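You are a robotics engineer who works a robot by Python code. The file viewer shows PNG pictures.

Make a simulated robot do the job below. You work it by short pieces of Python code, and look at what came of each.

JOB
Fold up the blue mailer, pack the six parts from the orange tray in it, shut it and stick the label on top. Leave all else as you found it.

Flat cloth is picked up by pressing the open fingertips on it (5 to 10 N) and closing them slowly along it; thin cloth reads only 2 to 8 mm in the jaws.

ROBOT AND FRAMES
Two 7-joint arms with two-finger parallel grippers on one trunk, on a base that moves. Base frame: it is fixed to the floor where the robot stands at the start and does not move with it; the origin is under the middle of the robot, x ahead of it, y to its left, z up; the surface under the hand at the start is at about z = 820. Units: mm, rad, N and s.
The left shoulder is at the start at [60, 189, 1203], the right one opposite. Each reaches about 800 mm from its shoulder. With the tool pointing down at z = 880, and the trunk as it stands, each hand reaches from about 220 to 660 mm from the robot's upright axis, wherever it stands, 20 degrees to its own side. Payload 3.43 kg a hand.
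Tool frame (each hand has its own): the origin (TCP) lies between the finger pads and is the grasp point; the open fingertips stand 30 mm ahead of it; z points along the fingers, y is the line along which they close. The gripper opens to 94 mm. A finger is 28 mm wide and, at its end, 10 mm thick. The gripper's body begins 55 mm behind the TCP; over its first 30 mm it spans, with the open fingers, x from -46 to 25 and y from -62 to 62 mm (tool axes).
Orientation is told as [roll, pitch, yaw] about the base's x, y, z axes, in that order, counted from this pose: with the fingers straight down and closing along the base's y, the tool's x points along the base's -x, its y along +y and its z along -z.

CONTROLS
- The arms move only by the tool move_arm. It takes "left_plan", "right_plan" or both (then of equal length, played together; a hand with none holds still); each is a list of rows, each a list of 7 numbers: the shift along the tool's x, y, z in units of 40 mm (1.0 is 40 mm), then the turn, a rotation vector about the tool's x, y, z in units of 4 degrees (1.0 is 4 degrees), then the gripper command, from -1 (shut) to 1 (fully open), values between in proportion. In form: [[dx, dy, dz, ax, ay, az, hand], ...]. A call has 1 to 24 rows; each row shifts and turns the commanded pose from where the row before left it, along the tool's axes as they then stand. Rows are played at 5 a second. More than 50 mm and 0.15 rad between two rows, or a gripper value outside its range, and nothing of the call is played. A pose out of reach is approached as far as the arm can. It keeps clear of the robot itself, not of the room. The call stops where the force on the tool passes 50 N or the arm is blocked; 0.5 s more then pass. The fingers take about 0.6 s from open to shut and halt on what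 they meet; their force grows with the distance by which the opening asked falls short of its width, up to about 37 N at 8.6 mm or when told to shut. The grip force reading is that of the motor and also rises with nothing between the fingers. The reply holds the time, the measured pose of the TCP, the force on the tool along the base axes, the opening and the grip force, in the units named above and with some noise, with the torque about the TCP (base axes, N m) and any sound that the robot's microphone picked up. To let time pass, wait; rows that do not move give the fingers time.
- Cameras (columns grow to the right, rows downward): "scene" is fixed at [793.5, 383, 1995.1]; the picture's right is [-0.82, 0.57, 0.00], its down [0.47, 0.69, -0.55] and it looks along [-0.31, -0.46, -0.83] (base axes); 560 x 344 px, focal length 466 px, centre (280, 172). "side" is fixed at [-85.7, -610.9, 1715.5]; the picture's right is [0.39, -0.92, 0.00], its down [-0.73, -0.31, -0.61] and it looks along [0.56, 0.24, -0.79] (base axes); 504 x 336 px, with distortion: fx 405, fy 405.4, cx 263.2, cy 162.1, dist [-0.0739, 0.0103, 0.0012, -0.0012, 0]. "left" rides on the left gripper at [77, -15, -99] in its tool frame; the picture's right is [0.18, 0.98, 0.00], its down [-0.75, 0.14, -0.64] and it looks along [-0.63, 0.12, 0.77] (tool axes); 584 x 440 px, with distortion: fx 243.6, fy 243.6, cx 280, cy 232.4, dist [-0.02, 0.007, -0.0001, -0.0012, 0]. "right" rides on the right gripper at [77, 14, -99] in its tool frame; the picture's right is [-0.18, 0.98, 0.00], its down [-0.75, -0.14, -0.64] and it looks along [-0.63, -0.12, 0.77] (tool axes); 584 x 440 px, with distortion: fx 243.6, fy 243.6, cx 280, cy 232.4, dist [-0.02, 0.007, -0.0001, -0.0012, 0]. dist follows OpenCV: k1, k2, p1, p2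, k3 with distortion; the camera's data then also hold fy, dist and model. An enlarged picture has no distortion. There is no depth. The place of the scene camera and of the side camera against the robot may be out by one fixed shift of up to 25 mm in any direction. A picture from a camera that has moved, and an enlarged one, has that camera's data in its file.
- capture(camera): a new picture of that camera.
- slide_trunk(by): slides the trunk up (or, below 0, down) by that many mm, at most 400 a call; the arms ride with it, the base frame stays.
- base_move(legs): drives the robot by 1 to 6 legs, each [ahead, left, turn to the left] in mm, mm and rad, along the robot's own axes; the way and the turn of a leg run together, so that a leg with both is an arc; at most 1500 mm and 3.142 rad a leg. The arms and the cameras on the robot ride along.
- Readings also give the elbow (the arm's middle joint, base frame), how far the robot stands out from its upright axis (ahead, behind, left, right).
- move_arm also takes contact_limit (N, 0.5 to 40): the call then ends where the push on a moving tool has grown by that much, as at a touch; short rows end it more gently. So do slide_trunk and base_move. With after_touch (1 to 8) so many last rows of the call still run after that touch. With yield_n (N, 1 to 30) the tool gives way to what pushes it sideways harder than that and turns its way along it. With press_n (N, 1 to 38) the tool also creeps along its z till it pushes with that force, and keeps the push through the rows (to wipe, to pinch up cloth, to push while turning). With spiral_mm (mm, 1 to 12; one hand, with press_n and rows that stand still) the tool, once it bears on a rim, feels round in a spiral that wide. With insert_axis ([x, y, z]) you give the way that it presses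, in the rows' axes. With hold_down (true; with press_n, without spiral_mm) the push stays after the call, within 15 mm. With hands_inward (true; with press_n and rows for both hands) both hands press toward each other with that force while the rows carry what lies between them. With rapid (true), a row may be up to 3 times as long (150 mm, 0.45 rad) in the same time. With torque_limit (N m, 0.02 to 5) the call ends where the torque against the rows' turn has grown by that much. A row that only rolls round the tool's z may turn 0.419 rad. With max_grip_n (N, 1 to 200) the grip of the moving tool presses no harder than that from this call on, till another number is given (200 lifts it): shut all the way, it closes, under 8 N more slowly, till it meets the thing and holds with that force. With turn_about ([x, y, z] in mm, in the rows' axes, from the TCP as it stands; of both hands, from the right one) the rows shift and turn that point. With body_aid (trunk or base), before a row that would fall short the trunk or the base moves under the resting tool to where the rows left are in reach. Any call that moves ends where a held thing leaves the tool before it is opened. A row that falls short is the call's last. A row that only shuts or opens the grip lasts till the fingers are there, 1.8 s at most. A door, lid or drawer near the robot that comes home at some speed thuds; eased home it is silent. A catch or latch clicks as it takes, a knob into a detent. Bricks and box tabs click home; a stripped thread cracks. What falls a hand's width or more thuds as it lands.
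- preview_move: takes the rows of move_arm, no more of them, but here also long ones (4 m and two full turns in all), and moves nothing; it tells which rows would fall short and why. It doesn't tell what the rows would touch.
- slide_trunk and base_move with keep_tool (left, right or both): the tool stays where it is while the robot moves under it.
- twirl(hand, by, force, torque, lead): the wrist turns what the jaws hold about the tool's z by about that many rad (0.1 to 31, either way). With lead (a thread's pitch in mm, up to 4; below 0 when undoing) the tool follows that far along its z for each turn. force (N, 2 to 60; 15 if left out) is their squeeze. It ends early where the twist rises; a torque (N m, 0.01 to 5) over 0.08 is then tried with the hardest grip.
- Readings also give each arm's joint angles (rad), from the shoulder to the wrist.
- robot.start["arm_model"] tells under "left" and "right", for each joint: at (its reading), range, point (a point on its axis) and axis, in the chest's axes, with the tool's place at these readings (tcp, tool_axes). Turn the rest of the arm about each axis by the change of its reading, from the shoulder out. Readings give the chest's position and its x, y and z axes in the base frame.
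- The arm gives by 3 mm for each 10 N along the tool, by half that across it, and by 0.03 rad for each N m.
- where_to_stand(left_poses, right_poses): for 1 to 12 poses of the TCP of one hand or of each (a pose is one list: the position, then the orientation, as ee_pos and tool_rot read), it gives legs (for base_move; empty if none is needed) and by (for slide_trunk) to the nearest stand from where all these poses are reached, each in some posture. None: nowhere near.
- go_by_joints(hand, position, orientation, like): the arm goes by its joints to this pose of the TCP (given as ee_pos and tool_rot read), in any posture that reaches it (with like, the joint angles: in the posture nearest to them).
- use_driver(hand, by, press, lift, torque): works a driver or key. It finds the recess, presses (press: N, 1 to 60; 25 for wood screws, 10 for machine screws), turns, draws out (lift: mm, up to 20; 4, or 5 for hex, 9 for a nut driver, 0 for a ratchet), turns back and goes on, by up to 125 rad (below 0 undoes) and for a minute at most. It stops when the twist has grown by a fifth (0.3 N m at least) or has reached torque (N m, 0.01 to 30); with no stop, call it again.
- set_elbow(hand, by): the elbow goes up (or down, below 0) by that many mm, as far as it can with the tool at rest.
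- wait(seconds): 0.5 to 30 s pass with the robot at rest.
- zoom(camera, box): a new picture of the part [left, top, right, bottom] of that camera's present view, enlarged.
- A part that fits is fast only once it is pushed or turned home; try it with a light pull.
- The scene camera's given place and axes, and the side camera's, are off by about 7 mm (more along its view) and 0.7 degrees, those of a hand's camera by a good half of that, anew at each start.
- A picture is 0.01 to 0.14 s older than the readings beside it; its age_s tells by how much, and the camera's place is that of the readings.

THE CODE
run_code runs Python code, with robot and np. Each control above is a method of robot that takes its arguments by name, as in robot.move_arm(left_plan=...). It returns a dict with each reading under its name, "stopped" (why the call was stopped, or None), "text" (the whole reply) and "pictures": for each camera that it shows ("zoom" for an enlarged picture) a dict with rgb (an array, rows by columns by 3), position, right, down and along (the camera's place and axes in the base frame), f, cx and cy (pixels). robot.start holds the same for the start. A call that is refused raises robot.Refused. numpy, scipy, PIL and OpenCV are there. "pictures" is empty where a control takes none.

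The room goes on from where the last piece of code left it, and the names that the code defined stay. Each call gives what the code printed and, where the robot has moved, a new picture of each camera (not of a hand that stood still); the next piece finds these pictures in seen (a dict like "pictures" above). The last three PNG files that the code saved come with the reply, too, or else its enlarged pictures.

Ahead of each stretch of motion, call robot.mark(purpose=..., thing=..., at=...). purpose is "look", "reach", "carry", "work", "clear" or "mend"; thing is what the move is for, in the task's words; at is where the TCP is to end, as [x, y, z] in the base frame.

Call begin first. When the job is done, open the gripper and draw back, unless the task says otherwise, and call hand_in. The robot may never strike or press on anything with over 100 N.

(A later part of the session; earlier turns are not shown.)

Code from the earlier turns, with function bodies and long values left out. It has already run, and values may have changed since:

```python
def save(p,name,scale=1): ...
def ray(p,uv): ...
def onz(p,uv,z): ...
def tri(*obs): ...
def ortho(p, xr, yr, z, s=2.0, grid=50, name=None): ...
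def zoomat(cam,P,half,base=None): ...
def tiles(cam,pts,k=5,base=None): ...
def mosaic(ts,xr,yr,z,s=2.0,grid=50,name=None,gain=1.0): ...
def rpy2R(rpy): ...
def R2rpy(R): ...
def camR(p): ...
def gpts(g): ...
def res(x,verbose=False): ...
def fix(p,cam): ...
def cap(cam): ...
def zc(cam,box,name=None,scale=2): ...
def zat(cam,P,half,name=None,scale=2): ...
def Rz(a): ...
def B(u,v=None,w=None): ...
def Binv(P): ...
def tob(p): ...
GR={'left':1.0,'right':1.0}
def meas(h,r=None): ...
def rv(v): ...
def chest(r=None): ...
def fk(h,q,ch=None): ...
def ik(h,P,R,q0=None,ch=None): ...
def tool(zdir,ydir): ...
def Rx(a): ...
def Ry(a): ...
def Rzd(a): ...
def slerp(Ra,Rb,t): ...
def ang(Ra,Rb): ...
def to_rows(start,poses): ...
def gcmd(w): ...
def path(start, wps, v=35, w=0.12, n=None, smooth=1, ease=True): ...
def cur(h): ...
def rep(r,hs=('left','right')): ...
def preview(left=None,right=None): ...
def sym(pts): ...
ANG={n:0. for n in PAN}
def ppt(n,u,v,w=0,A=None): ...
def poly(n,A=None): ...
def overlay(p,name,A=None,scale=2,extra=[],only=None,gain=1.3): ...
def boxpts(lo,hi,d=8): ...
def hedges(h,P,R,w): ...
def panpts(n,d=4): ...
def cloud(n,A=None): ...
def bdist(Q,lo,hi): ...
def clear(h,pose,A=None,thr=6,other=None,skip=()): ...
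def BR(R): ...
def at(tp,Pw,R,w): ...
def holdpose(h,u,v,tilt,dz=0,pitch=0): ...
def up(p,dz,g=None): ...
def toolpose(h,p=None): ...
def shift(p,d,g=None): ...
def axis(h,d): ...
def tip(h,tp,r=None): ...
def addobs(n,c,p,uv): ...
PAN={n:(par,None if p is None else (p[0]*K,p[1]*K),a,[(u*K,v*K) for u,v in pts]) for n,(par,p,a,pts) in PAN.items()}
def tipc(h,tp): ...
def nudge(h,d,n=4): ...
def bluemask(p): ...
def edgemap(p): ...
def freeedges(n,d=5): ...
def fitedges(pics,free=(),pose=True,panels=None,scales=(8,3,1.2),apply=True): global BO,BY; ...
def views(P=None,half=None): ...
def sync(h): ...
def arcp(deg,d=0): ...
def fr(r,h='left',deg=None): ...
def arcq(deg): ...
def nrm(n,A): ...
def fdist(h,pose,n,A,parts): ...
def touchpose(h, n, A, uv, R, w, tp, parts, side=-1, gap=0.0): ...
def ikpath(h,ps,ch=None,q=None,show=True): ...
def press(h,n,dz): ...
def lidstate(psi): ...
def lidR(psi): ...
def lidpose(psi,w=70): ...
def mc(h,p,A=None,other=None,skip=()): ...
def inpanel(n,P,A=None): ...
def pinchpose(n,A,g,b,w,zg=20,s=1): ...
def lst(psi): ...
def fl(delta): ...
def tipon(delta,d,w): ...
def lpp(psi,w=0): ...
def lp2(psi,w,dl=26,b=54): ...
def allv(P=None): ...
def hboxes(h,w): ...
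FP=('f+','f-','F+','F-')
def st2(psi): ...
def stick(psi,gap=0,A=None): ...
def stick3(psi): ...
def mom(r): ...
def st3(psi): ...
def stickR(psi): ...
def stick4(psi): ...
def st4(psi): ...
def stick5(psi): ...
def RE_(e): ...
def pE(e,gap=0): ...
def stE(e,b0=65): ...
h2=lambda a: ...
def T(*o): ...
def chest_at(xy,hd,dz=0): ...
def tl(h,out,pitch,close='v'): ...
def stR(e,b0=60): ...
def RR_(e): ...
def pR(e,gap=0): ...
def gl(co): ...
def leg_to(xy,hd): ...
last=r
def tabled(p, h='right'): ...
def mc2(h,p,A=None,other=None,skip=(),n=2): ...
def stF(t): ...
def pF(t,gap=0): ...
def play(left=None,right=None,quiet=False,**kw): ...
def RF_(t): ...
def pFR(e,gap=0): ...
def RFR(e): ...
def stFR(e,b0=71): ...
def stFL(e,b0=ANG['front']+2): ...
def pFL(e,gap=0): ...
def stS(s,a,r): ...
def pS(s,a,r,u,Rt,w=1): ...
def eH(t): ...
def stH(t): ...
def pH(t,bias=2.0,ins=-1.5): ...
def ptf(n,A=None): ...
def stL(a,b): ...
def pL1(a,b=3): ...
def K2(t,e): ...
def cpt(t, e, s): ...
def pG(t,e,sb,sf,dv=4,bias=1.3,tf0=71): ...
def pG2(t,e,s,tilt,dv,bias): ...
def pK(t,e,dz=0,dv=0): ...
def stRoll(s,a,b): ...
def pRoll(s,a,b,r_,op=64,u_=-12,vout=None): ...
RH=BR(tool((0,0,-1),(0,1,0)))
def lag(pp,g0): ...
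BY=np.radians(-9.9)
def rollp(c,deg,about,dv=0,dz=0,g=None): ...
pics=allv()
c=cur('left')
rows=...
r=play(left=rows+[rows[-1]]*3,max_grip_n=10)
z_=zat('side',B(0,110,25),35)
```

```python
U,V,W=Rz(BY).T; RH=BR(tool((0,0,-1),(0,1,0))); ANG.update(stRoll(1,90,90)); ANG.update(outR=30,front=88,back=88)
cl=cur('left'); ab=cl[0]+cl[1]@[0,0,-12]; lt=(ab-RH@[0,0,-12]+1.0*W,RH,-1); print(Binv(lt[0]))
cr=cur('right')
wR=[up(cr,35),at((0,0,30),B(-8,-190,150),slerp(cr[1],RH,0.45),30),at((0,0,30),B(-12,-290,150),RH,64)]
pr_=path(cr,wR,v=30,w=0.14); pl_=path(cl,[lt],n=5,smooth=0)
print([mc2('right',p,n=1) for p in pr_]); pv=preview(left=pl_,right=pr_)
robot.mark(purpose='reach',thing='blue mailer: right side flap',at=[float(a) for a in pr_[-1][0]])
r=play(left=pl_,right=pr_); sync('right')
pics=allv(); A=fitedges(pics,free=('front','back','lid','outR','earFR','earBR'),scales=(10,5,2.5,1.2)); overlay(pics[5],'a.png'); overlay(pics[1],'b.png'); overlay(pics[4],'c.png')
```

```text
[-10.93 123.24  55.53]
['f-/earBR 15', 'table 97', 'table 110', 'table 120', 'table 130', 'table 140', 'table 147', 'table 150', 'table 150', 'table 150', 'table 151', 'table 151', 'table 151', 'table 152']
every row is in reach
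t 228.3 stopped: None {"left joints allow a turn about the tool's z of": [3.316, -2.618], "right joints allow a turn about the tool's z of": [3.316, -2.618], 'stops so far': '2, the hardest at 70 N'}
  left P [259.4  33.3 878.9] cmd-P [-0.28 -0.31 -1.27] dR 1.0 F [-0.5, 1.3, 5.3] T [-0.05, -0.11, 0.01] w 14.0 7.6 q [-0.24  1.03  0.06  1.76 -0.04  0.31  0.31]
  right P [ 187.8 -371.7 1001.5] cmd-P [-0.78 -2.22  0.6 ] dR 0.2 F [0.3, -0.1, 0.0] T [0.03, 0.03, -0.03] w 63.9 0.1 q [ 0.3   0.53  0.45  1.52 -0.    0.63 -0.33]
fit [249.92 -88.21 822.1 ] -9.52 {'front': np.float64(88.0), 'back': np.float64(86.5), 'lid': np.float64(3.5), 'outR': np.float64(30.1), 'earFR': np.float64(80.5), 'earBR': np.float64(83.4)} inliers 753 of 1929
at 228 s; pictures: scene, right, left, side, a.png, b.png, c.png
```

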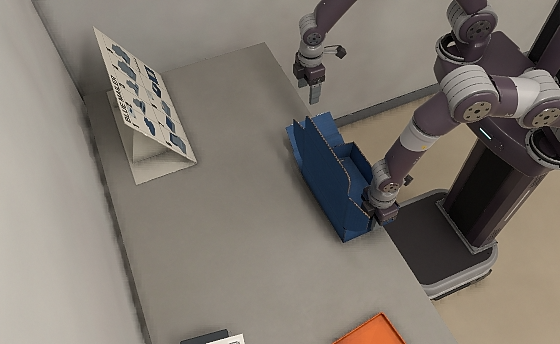

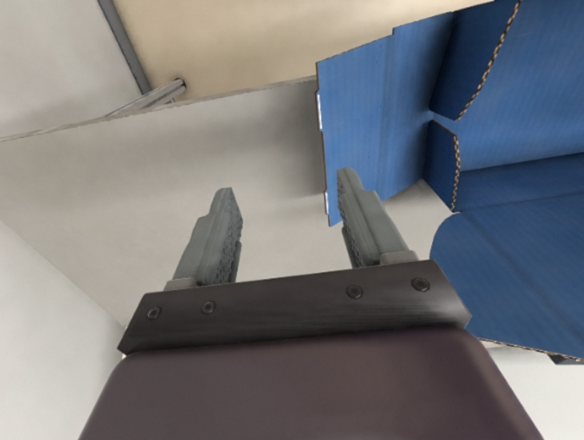

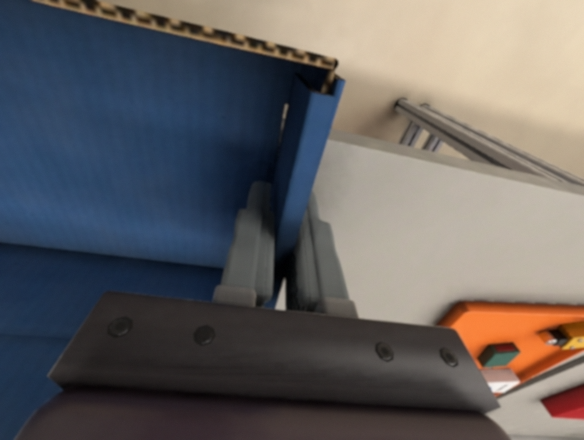

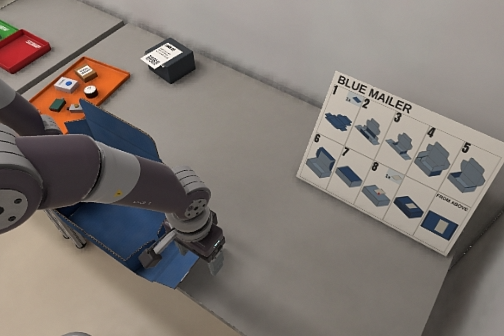

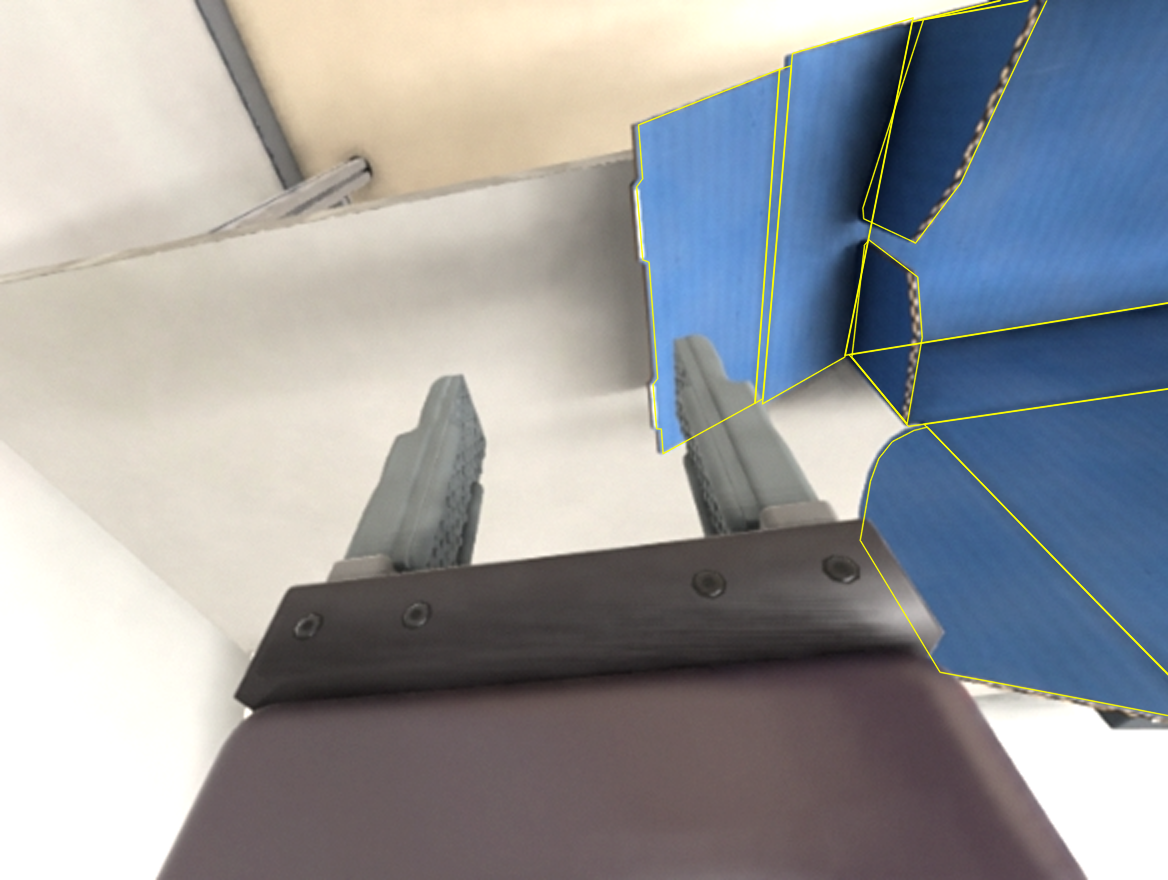

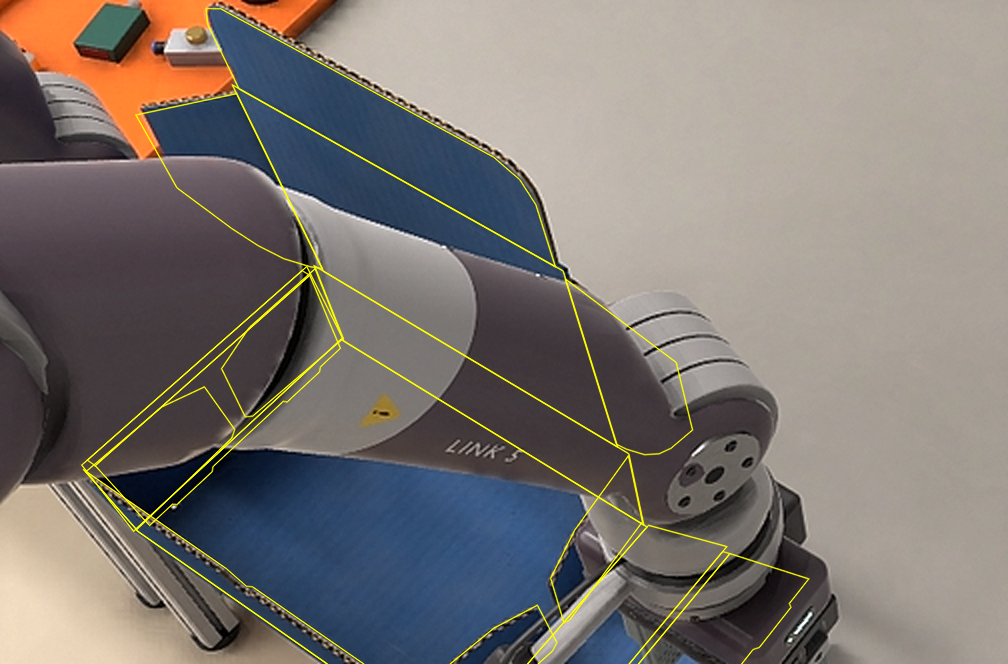

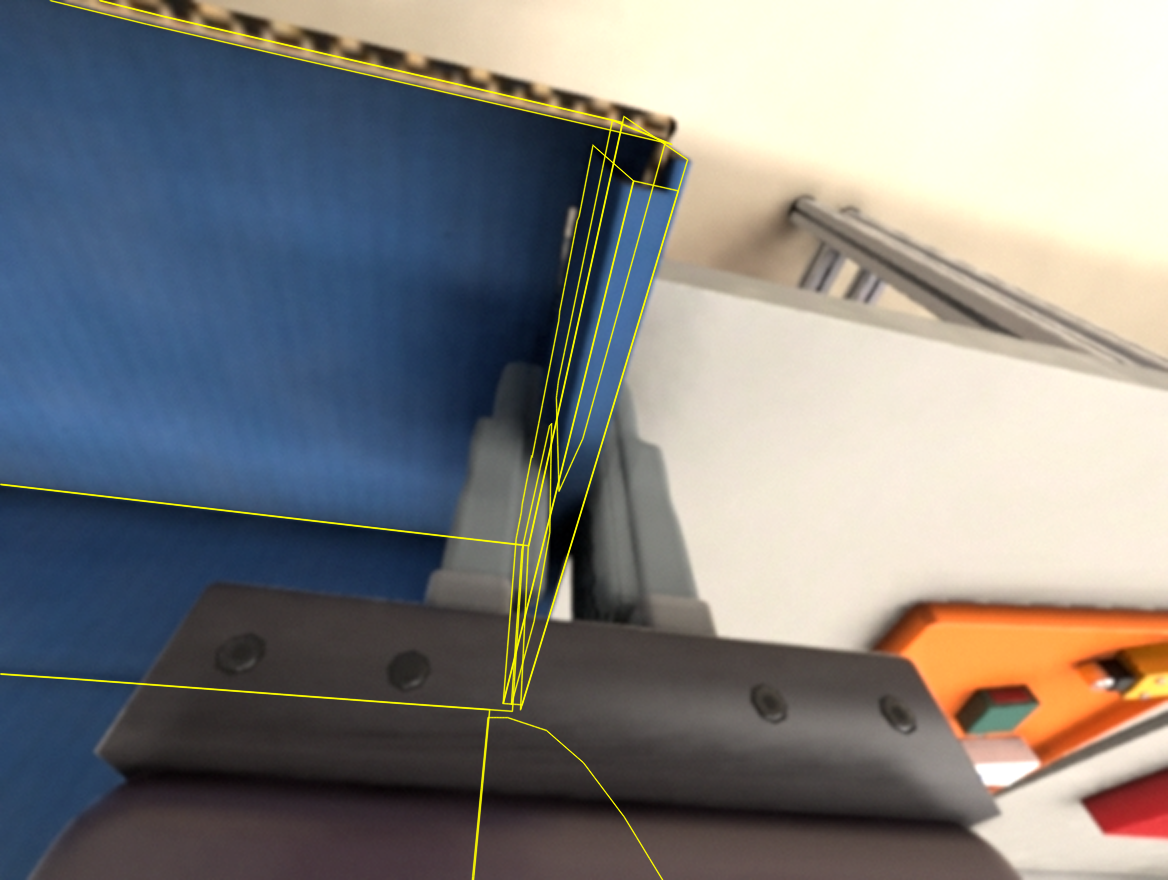

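```python
U,V,W=Rz(BY).T; RH=BR(tool((0,0,-1),(0,1,0)))
def stRf(a,b):
    A=dict(ANG); A.update(outR=a,spineR=b,inR=b)
    if a>40:
        for e in ('earFR','earBR'): A[e]=89
    return A
def pR1(a,b=3):
    E=Binv(ppt('inR',-12,-275.9,-1.6,stRf(a,b)))
    return at((0,42,30),B(-12,E[1]-0.3,E[2]-14),RH,64)
aa=(30,38,46,54,62,70,77,83,87); ph1=[pR1(a,3 if a>30 else 1) for a in aa]
for a,p in zip(aa,ph1): print(a,Binv(p[0]+p[1]@[0,42,30]).round(0),mc2('right',p,stRf(a,3),n=3))
p0=shift(ph1[0],-9*V)
ap=path(cur('right'),[shift(p0,-6*V+40*W),p0],v=28); print([mc2('right',p,n=1) for p in ap])
r=play(left=[cur('left')]*2,max_grip_n=20,quiet=True)
r=play(right=ap,quiet=True)
pp=path(cur('right'),ph1,v=14,smooth=0)
robot.mark(purpose='work',thing='blue mailer: right side wall upright',at=[float(a) for a in ph1[-1][0]])
r=play(right=pp[:6]+[pp[5]]*2,contact_limit=8); print(r.get('right_mean force'),r.get('left_mean force'))
ANG.update(stRf(48,3))
pics=allv(); A=fitedges(pics,free=('front','back','outR','inR','earFR','earBR'),scales=(10,5,2.5,1.2)); overlay(pics[5],'a.png')
```

```text
30 [ -12. -255.   62.] f+/inR 4 F+/inR 6 table 64
38 [ -12. -240.   84.] f+/inR 1 F+/inR 9 table 85
46 [ -12. -225.   99.] f+/inR 1 F+/inR 9 table 100
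54 [ -12. -208.  111.] f+/inR 1 F+/inR 9 table 113
62 [ -12. -190.  122.] f+/inR 1 F+/inR 9 table 123
70 [ -12. -170.  129.] f+/inR 1 F+/inR 9 table 131
77 [ -12. -152.  134.] f+/inR 1 F+/inR 9 table 135
83 [ -12. -137.  136.] f+/inR 1 F+/inR 9 table 137
87 [ -12. -126.  136.] f+/inR 0 F+/inR 9 table 138
['table 138', 'table 119', 'f+/inR 20', 'f+/inR 10', 'f+/inR 8']
t 234.0 stopped: None {'left_mean force': [-0.6, 0.46, 5.35], 'right_mean force': [-0.22, -0.43, 0.54], "right joints allow a turn about the tool's z of": [3.142, -2.618], 'stops so far': '2, the hardest at 70 N'}
  right P [ 198.3 -336.8  961.3] cmd-P [-1.87  2.27  0.85] dR 0.4 F [0.2, -0.4, -0.2] T [-0.02, 0.0, 0.07] w 63.9 0.1 q [ 0.22  0.59  0.5   1.51  0.02  0.54 -0.27]
[-0.22, -0.43, 0.54] [-0.6, 0.46, 5.35]
fit [250.38 -88.63 822.1 ] -9.77 {'front': np.float64(86.7), 'back': np.float64(86.3), 'outR': np.float64(56.1), 'inR': np.float64(-0.9), 'earFR': np.float64(82.9), 'earBR': np.float64(83.3)} inliers 685 of 1975
at 234 s; pictures: scene, right, side, a.png
```

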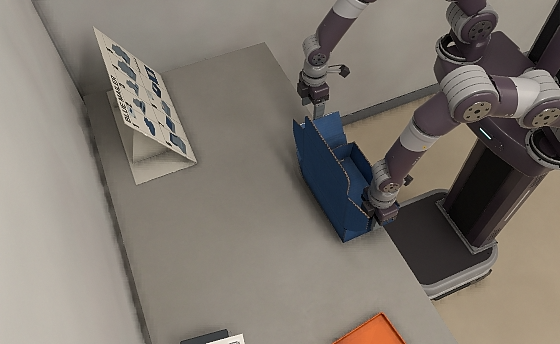

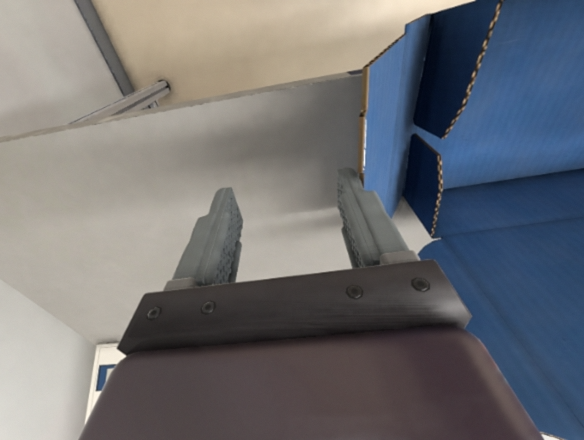

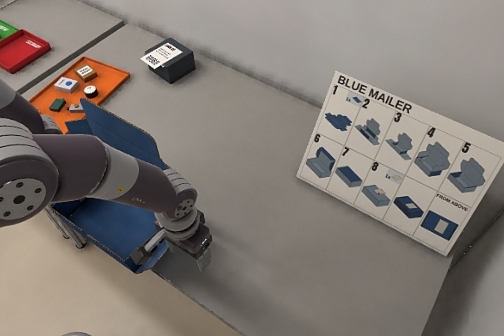

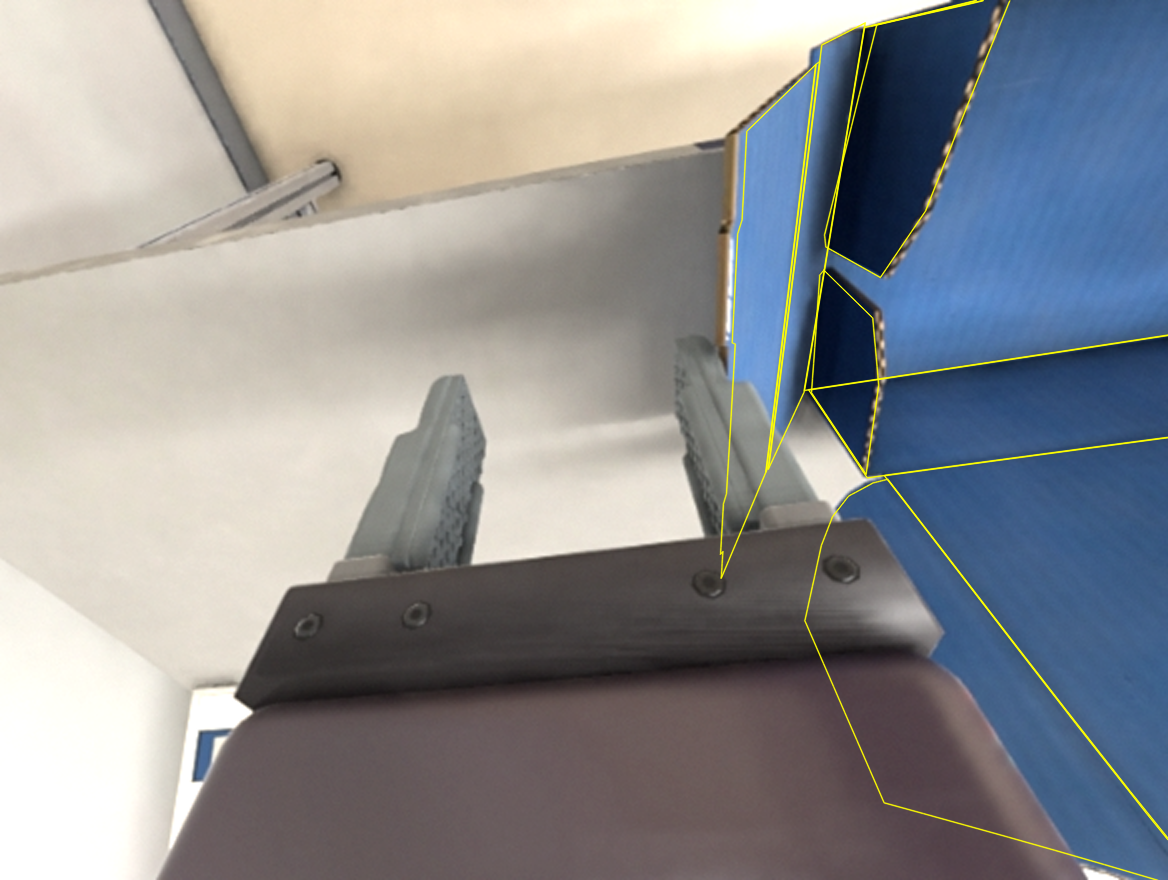

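```python
import inspect
print(PAN)
print(FP)
print([ (np.round(Binv(p[0]),1),round((p[2]+1)*47,1)) for p in pp])
ps=allv()
overlay(ps[0],'a.png'); overlay(ps[1],'b.png'); overlay(ps[5],'c.png')
```

```text
{'floor': (None, None, None, [(-81.549, 124.80975000000001), (81.549, 124.80975000000001), (81.549, -124.80975000000001), (-81.549, -124.80975000000001)]), 'front': ('floor', (-81.549, 0.0), (0, 1), [(-81.549, 122.32350000000001), (-154.1475, 122.32350000000001), (-154.1475, 9.945), (-144.20250000000001, 0.0), (-144.20250000000001, 0.0), (-154.1475, -9.945), (-154.1475, -122.32350000000001), (-81.549, -122.32350000000001)]), 'back': ('floor', (81.549, 0.0), (0, -1), [(81.549, 122.32350000000001), (154.44585, 122.32350000000001), (154.44585, -122.32350000000001), (81.549, -122.32350000000001)]), 'lid': ('back', (154.44585, 0.0), (0, -1), [(154.44585, 114.3675), (313.76475, 114.3675), (313.76475, -114.3675), (154.44585, -114.3675)]), 'tuck': ('lid', (313.4664, 0.0), (0, -1), [(313.4664, 109.39500000000001), (360.009, 109.39500000000001), (373.932, 103.42800000000001), (380.8935, 89.50500000000001), (380.8935, -89.50500000000001), (373.932, -103.42800000000001), (360.009, -109.39500000000001), (313.4664, -109.39500000000001)]), 'earFL': ('front', (0.0, 121.82625), (1, 0), [(-84.5325, 121.82625), (-84.5325, 194.922), (-88.51050000000001, 199.19835000000003), (-136.2465, 199.19835000000003), (-148.67775, 174.03750000000002), (-152.1585, 121.82625)]), 'earBL': ('back', (0.0, 121.82625), (1, 0), [(84.5325, 121.82625), (84.5325, 194.922), (88.51050000000001, 199.19835000000003), (136.2465, 199.19835000000003), (148.67775, 174.03750000000002), (152.1585, 121.82625)]), 'outL': ('floor', (0.0, 124.80975000000001), (1, 0), [(-82.84185000000001, 124.80975000000001), (-82.84185000000001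, 198.20385000000002), (82.84185000000001, 198.20385000000002), (82.84185000000001, 124.80975000000001)]), 'spineL': ('outL', (0.0, 198.20385000000002), (1, 0), [(-79.06275000000001, 198.20385000000002), (-79.06275000000001, 204.6681), (79.06275000000001, 204.6681), (79.06275000000001, 198.20385000000002)]), 'inL': ('spineL', (0.0, 204.6681), (1, 0), [(-79.06275000000001, 204.6681), (-75.58200000000001, 275.8743), (-58.6755, 275.8743), (-56.6865, 278.95725), (-29.835, 278.95725), (-27.846, 275.8743), (27.846, 275.8743), (29.835, 278.95725), (56.6865, 278.95725), (58.6755, 275.8743), (75.58200000000001, 275.8743), (79.06275000000001, 204.6681)]), 'dustL': ('lid', (0.0, 114.06915000000001), (1, 0), [(157.131, 114.06915000000001), (158.12550000000002, 121.32900000000001), (164.0925, 135.252), (175.032, 147.186), (189.9495, 158.12550000000002), (224.06085000000002, 178.0155), (284.427, 178.0155), (307.3005, 114.06915000000001)]), 'earFR': ('front', (0.0, -121.82625), (-1, 0), [(-84.5325, -121.82625), (-84.5325, -194.922), (-88.51050000000001, -199.19835000000003), (-136.2465, -199.19835000000003), (-148.67775, -174.03750000000002), (-152.1585, -121.82625)]), 'earBR': ('back', (0.0, -121.82625), (-1, 0), [(84.5325, -121.82625), (84.5325, -194.922), (88.51050000000001, -199.19835000000003), (136.2465, -199.19835000000003), (148.67775, -174.03750000000002), (152.1585, -121.82625)]), 'outR': ('floor', (0.0, -124.80975000000001), (-1, 0), [(-82.84185000000001, -124.80975000000001), (-82.84185000000001, -198.20385000000002), (82.84185000000001, -198.20385000000002), (82.84185000000001, -124.80975000000001)]), 'spineR': ('outR', (0.0, -198.20385000000002), (-1, 0), [(-79.06275000000001, -198.20385000000002), (-79.06275000000001, -204.6681), (79.06275000000001, -204.6681), (79.06275000000001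, -198.20385000000002)]), 'inR': ('spineR', (0.0, -204.6681), (-1, 0), [(-79.06275000000001, -204.6681), (-75.58200000000001, -275.8743), (-58.6755, -275.8743), (-56.6865, -278.95725), (-29.835, -278.95725), (-27.846, -275.8743), (27.846, -275.8743), (29.835, -278.95725), (56.6865, -278.95725), (58.6755, -275.8743), (75.58200000000001, -275.8743), (79.06275000000001, -204.6681)]), 'dustR': ('lid', (0.0, -114.06915000000001), (-1, 0), [(157.131, -114.06915000000001), (158.12550000000002, -121.32900000000001), (164.0925, -135.252), (175.032, -147.186), (189.9495, -158.12550000000002), (224.06085000000002, -178.0155), (284.427, -178.0155), (307.3005, -114.06915000000001)])}
('f+', 'f-', 'F+', 'F-')
[(array([ -11.3, -298.9,   92.3]), np.float64(64.0)), (array([ -11.3, -290. ,  101.6]), np.float64(64.0)), (array([ -11.3, -282. ,  112.7]), np.float64(64.0)), (array([ -11.4, -272.5,  122.6]), np.float64(64.0)), (array([ -11.4, -262.4,  131.7]), np.float64(64.0)), (array([ -11.5, -251.5,  140. ]), np.float64(64.0)), (array([ -11.5, -239.7,  147. ]), np.float64(64.0)), (array([ -11.6, -227.5,  153.2]), np.float64(64.0)), (array([ -11.6, -214.8,  158.2]), np.float64(64.0)), (array([ -11.7, -201.6,  161.8]), np.float64(64.0)), (array([ -11.7, -188.2,  164.5]), np.float64(64.0)), (array([ -11.8, -174.6,  165.9]), np.float64(64.0)), (array([ -11.8, -167.8,  166.2]), np.float64(64.0))]
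at 234 s; pictures: a.png, b.png, c.png
```

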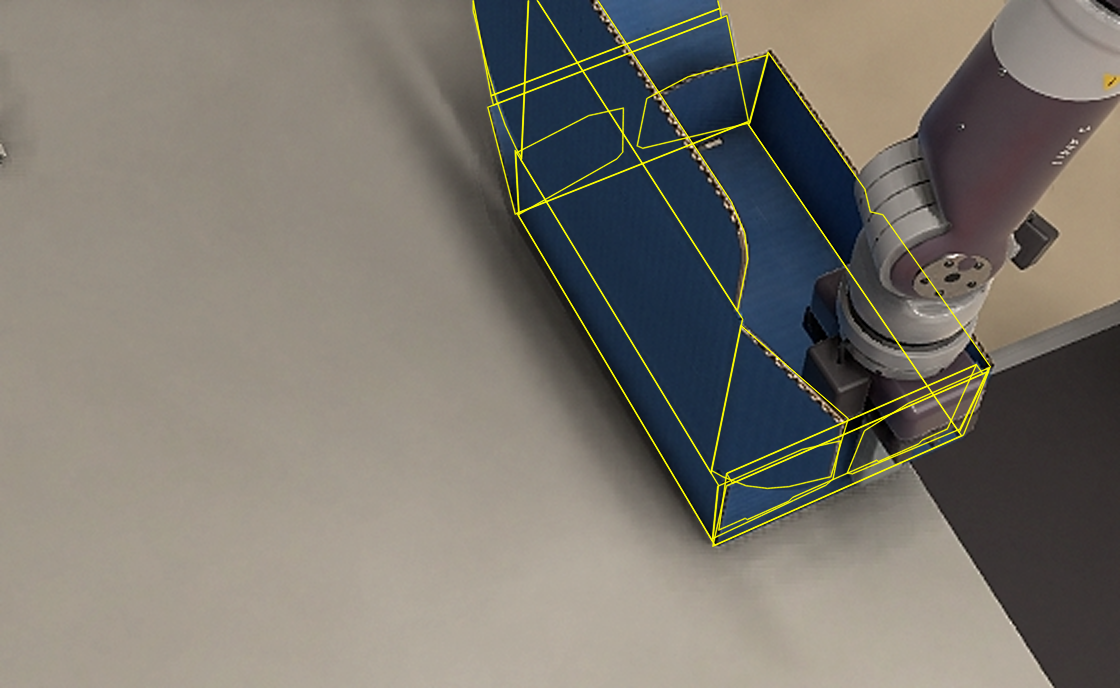

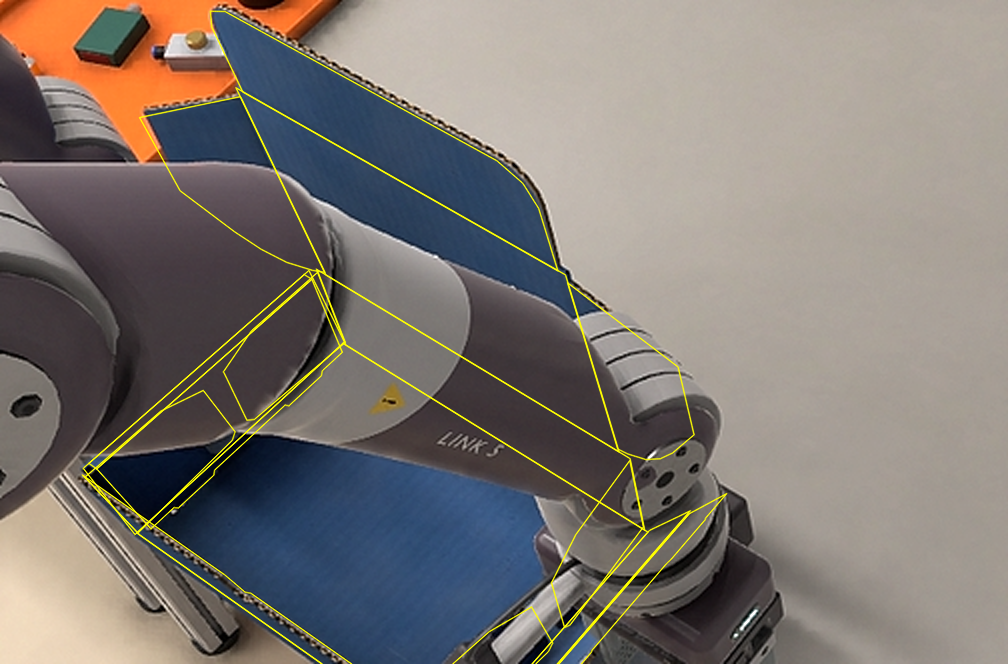

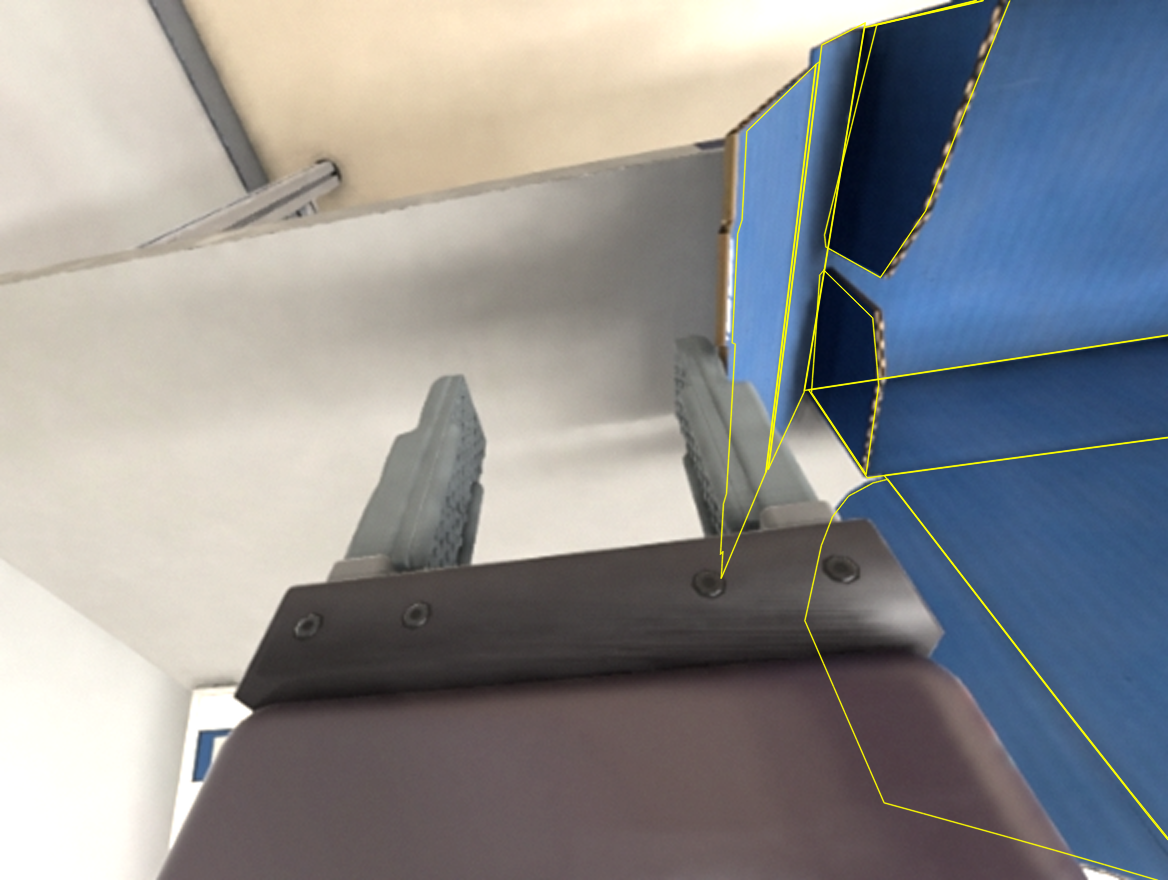

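```python
U,V,W=Rz(BY).T
sq1=[(90,7,56),(92,13,55),(92,20,54),(92,27,53),(92,34,52),(91.5,41,51),(91,47,50)]
w1=[pR1(a) for a in (62,68,75,81,87)]
w2=[pRoll(-1,*s) for s in sq1]
for p,A in zip(w1+w2,[stRf(a,3) for a in (62,68,75,81,87)]+[stRoll(-1,s[0],s[1]) for s in sq1]):
    print(Binv(p[0]).round(1),round((p[2]+1)*47,1),mc2('right',p,A,cur('left'),n=4))
print(Binv(cur('right')[0]))
ppA=path(cur('right'),w1+w2,v=12,smooth=1)
print(len(ppA)); preview(right=ppA)
rep(last)
```

```text
[ -11.8 -231.8  151.6] 64.0 f+/inR 1 F+/inR 9 table 123 hands 256
[ -11.8 -217.2  157.7] 64.0 f+/inR 1 F+/inR 9 table 129 hands 241
[ -11.8 -199.4  162.7] 64.0 f+/inR 1 F+/inR 9 table 134 hands 224
[ -11.8 -183.8  165.3] 64.0 f+/inR 1 F+/inR 9 table 137 hands 208
[ -11.8 -168.1  166.2] 64.0 f+/inR 0 F+/inR 9 table 138 hands 192
[ -11.8 -152.7  164.7] 64.0 f+/inR 1 F+/inR 9 table 136 hands 177
[ -11.8 -136.   159.7] 64.0 f+/inR 1 F+/inR 12 table 131 hands 160
[ -11.8 -123.6  151.4] 64.0 f+/inR 1 F+/inR 15 table 123 hands 148
[ -11.8 -113.6  140.1] 64.0 f+/inR 1 F+/inR 18 table 112 hands 138
[ -11.8 -107.1  127.2] 64.0 f+/inR 1 F+/inR 22 f-/spineR 28 f-/inR 28
[ -11.8 -105.   114.3] 64.0 f+/inR 1 f-/outR 18 f-/spineR 18 f-/inR 20
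[ -11.8 -105.8  103.7] 64.0 f+/inR 1 f-/outR 14 f-/spineR 14 f-/earFR 18
[ -11.46 -251.49  140.05]
17
every row is in reach
t 234.0 stopped: None {'left_mean force': [-0.6, 0.46, 5.35], 'right_mean force': [-0.22, -0.43, 0.54], "right joints allow a turn about the tool's z of": [3.142, -2.618], 'stops so far': '2, the hardest at 70 N'}
  left P [259.2  33.2 878.8] cmd-P [-0.08 -0.21 -1.17] dR 1.0 F [-0.6, 0.3, 4.8] T [-0.04, 0.01, 0.06] w 13.3 17.0 q [-0.24  1.03  0.06  1.76 -0.04  0.31  0.31]
  right P [ 198.3 -336.8  961.3] cmd-P [-1.87  2.27  0.85] dR 0.4 F [0.2, -0.4, -0.2] T [-0.02, 0.0, 0.07] w 63.9 0.1 q [ 0.22  0.59  0.5   1.51  0.02  0.54 -0.27]
at 234 s; pictures: scene, side
```

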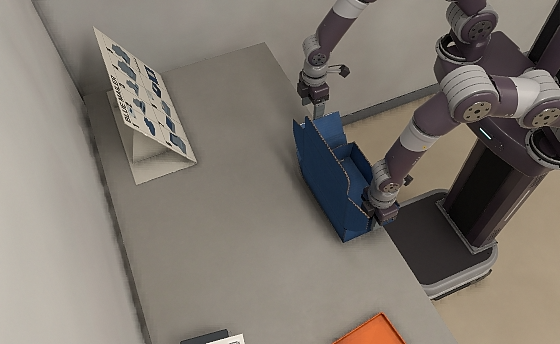

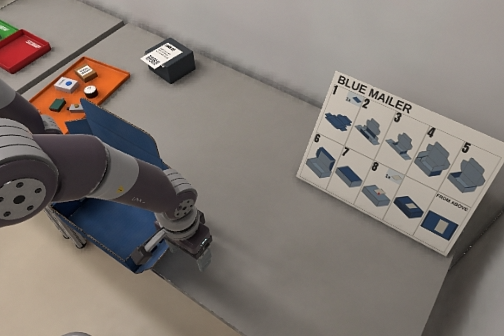

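```python
robot.mark(purpose='work',thing='blue mailer: raise the right side wall and roll it over the ears',at=[float(a) for a in w2[3][0]])
ppA=path(cur('right'),w1+w2[:4],v=12,smooth=1)
r=play(right=ppA)
ANG.update(stRoll(-1,92,27))
ps=allv()
A=fitedges(ps,free=('outR','spineR','inR','earFR','earBR','front','back','lid'))
overlay(ps[3],'a.png'); overlay(ps[4],'b.png'); overlay(ps[5],'c.png')
```

```text
t 237.1 stopped: None {"right joints allow a turn about the tool's z of": [2.793, -2.967], 'stops so far': '2, the hardest at 70 N'}
  right P [ 219.4 -199.9  961.6] cmd-P [0.03 1.31 0.58] dR 0.2 F [-0.2, -3.0, 0.9] T [-0.07, 0.0, 0.0] w 63.8 0.0 q [-0.12  0.56  0.52  1.55  0.01  0.51  0.08]
fit [250.49 -88.93 822.1 ] -9.71 {'outR': np.float64(89.8), 'spineR': np.float64(35.5), 'inR': np.float64(19.9), 'earFR': np.float64(82.7), 'earBR': np.float64(82.9), 'front': np.float64(87.2), 'back': np.float64(87.6), 'lid': np.float64(1.6)} inliers 792 of 2107
at 237 s; pictures: scene, right, side, a.png, b.png, c.png
```

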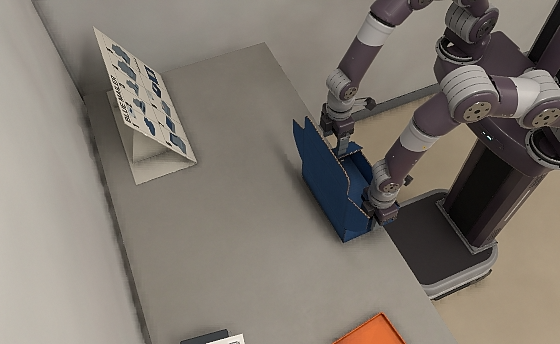

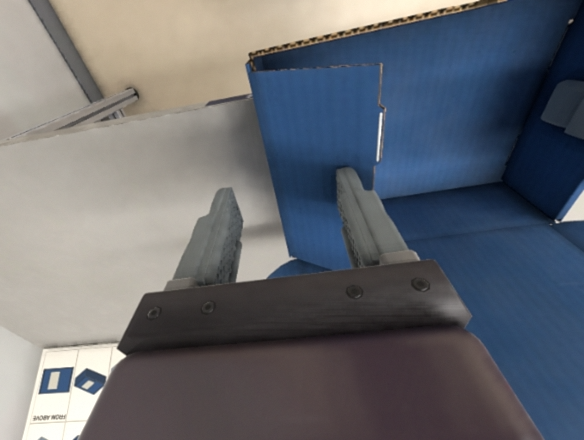

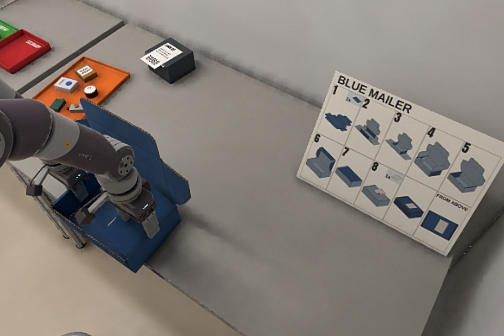

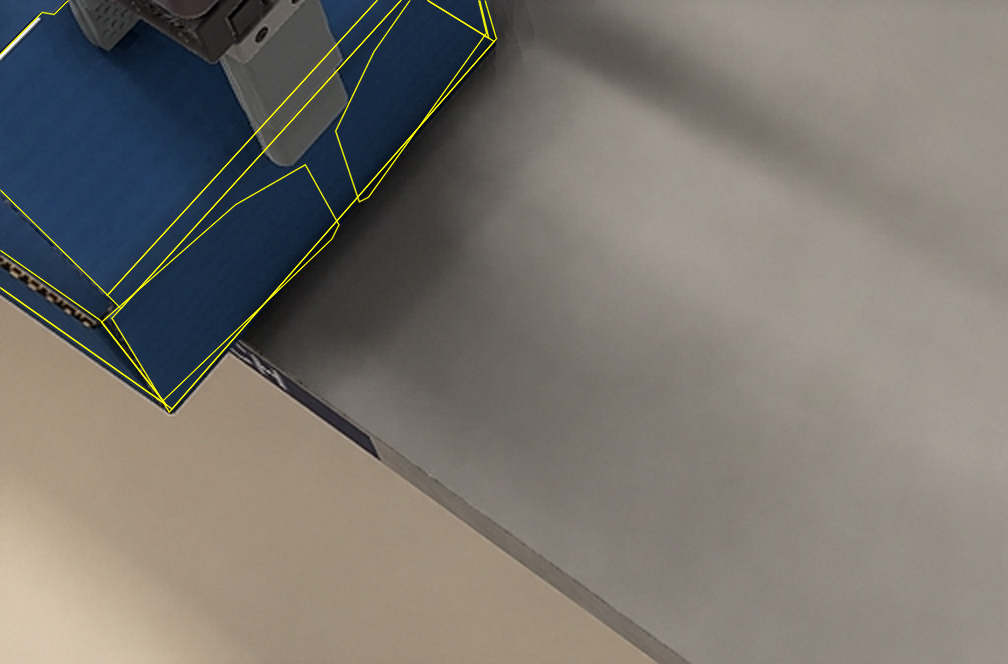

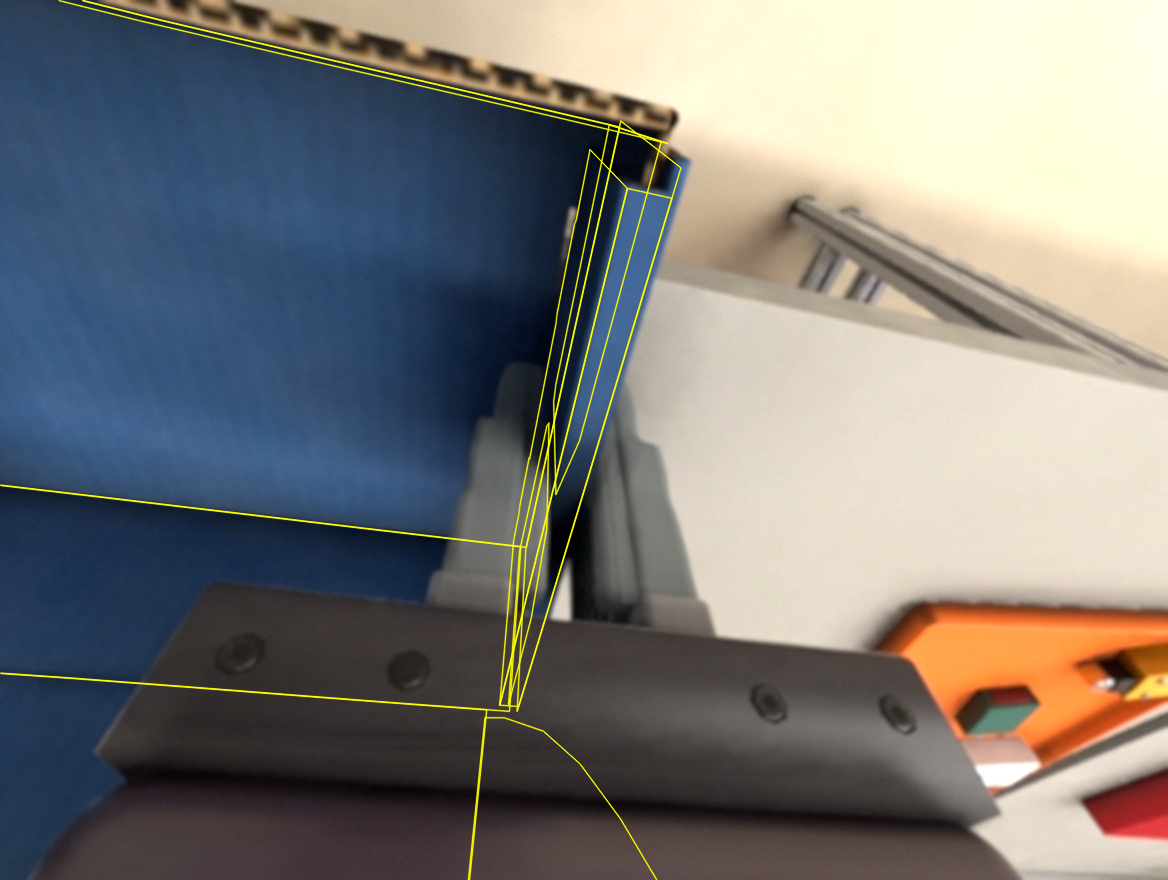

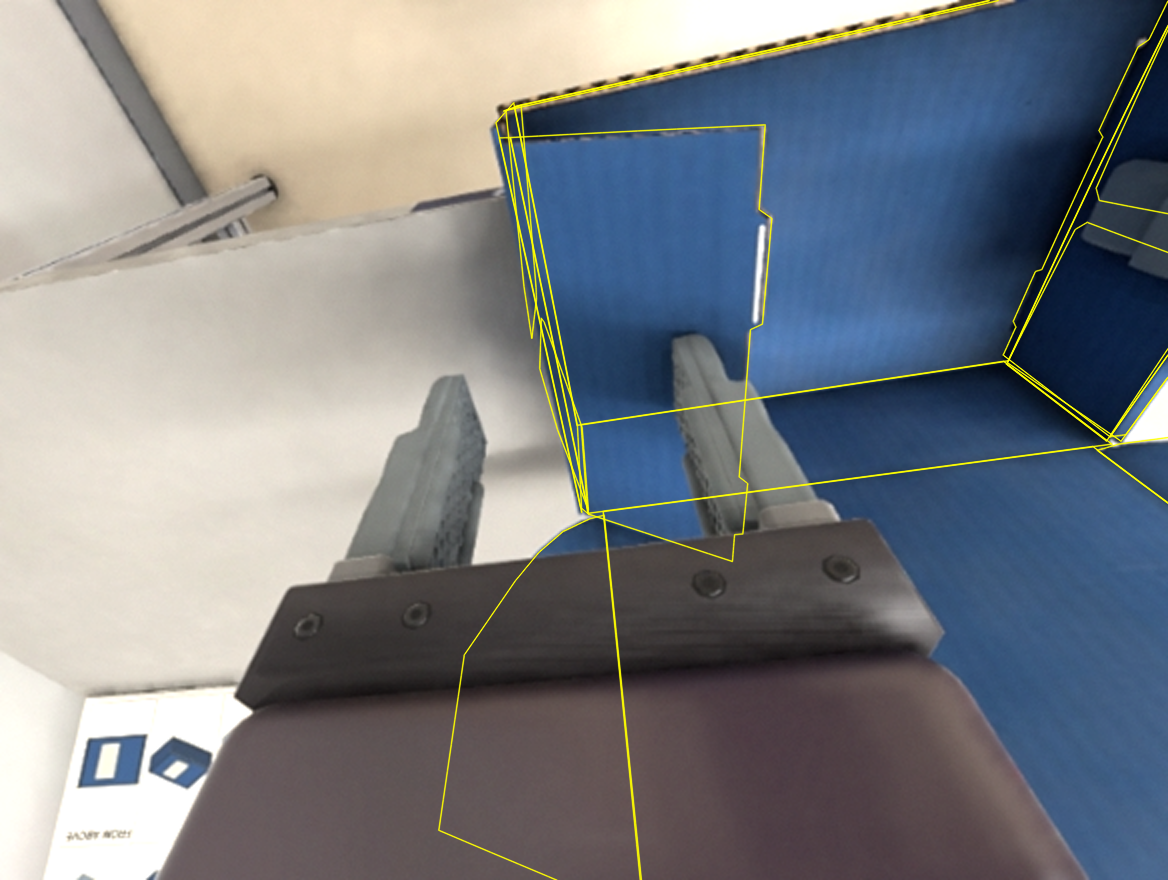

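```python
U,V,W=Rz(BY).T
sqa=[(92,34,52),(91.5,41,51.5),(91,47,52)]
sqb=[(90,52,53,64,-12,139),(90,57,55,64,-12,136),(90,62,57,64,-12,134),(90,67,59,64,-12,133),(90,72,61,64,-12,132),(90,77,62,64,-12,131.5)]
wa=[pRoll(-1,*s) for s in sqa]; wb=[shift(pRoll(-1,*s),[0,0,-1.5]) for s in sqb]
for p,s in zip(wa+wb,sqa+sqb):
    print(Binv(p[0]).round(1),round((p[2]+1)*47,1),mc2('right',p,stRoll(-1,s[0],s[1]),cur('left'),n=5))
ppB=path(cur('right'),wa+wb,v=9,smooth=1)
print(len(ppB))
robot.mark(purpose='work',thing='blue mailer: roll the right inner wall down',at=[float(a) for a in wb[-1][0]])
r=play(right=lag(ppB,GR['right']))
ANG.update(stRoll(-1,90,77))
ps=allv()
A=fitedges(ps,free=('outR','spineR','inR','front','back','lid'))
overlay(ps[3],'a.png'); overlay(ps[5],'c.png')
```

```text
[ -11.9 -107.1  127.2] 64.0 f+/inR 1 F+/inR 22 f-/spineR 28 f-/inR 28 f-/outR 30
[ -11.9 -104.4  114.3] 64.0 f+/inR 1 f-/outR 18 f-/spineR 18 f-/inR 19 f-/earFR 22
[ -11.9 -103.8  103.4] 64.0 f+/inR 1 f-/outR 12 f-/spineR 12 f-/earFR 16 f-/inR 17
[ -11.9 -104.9   93.7] 64.0 f+/inR -1 f-/outR 12 f-/spineR 12 f-/earFR 15 f-/earBR 17
[ -11.9 -104.5   84.9] 63.0 f+/inR 0 f-/outR 11 f-/spineR 11 F-/outR 13 F-/spineR 13
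[ -11.9 -104.6   74.6] 58.8 f+/inR -1 f-/outR 9 F-/outR 9 F-/spineR 9 f-/spineR 10
[ -11.9 -106.    65.1] 54.0 f+/inR 0 f-/outR 8 F-/outR 8 F-/spineR 8 f-/earFR 11
[ -11.9 -107.9   56.6] 48.1 f+/inR 0 f-/outR 7 F-/outR 7 F-/spineR 7 f-/earFR 10
[ -11.9 -111.8   48.9] 39.3 f+/inR 1 f-/outR 7 F-/outR 7 F-/spineR 7 f-/earFR 10
12
t 240.4 stopped: None {"right joints allow a turn about the tool's z of": [2.793, -2.967], 'stops so far': '2, the hardest at 70 N'}
  right P [ 219.7 -196.2  872.5] cmd-P [ 0.18 -0.95 -1.53] dR 0.3 F [-0.9, 1.7, -0.5] T [0.07, -0.01, -0.03] w 39.3 1.0 q [-0.13  0.79  0.57  1.42  0.01  0.36  0.08]
fit [250.89 -88.76 822.1 ] -9.67 {'outR': np.float64(93.5), 'spineR': np.float64(121.1), 'inR': np.float64(32.5), 'front': np.float64(86.8), 'back': np.float64(88.0), 'lid': np.float64(1.3)} inliers 676 of 2098
at 240 s; pictures: scene, right, side, a.png, c.png
```

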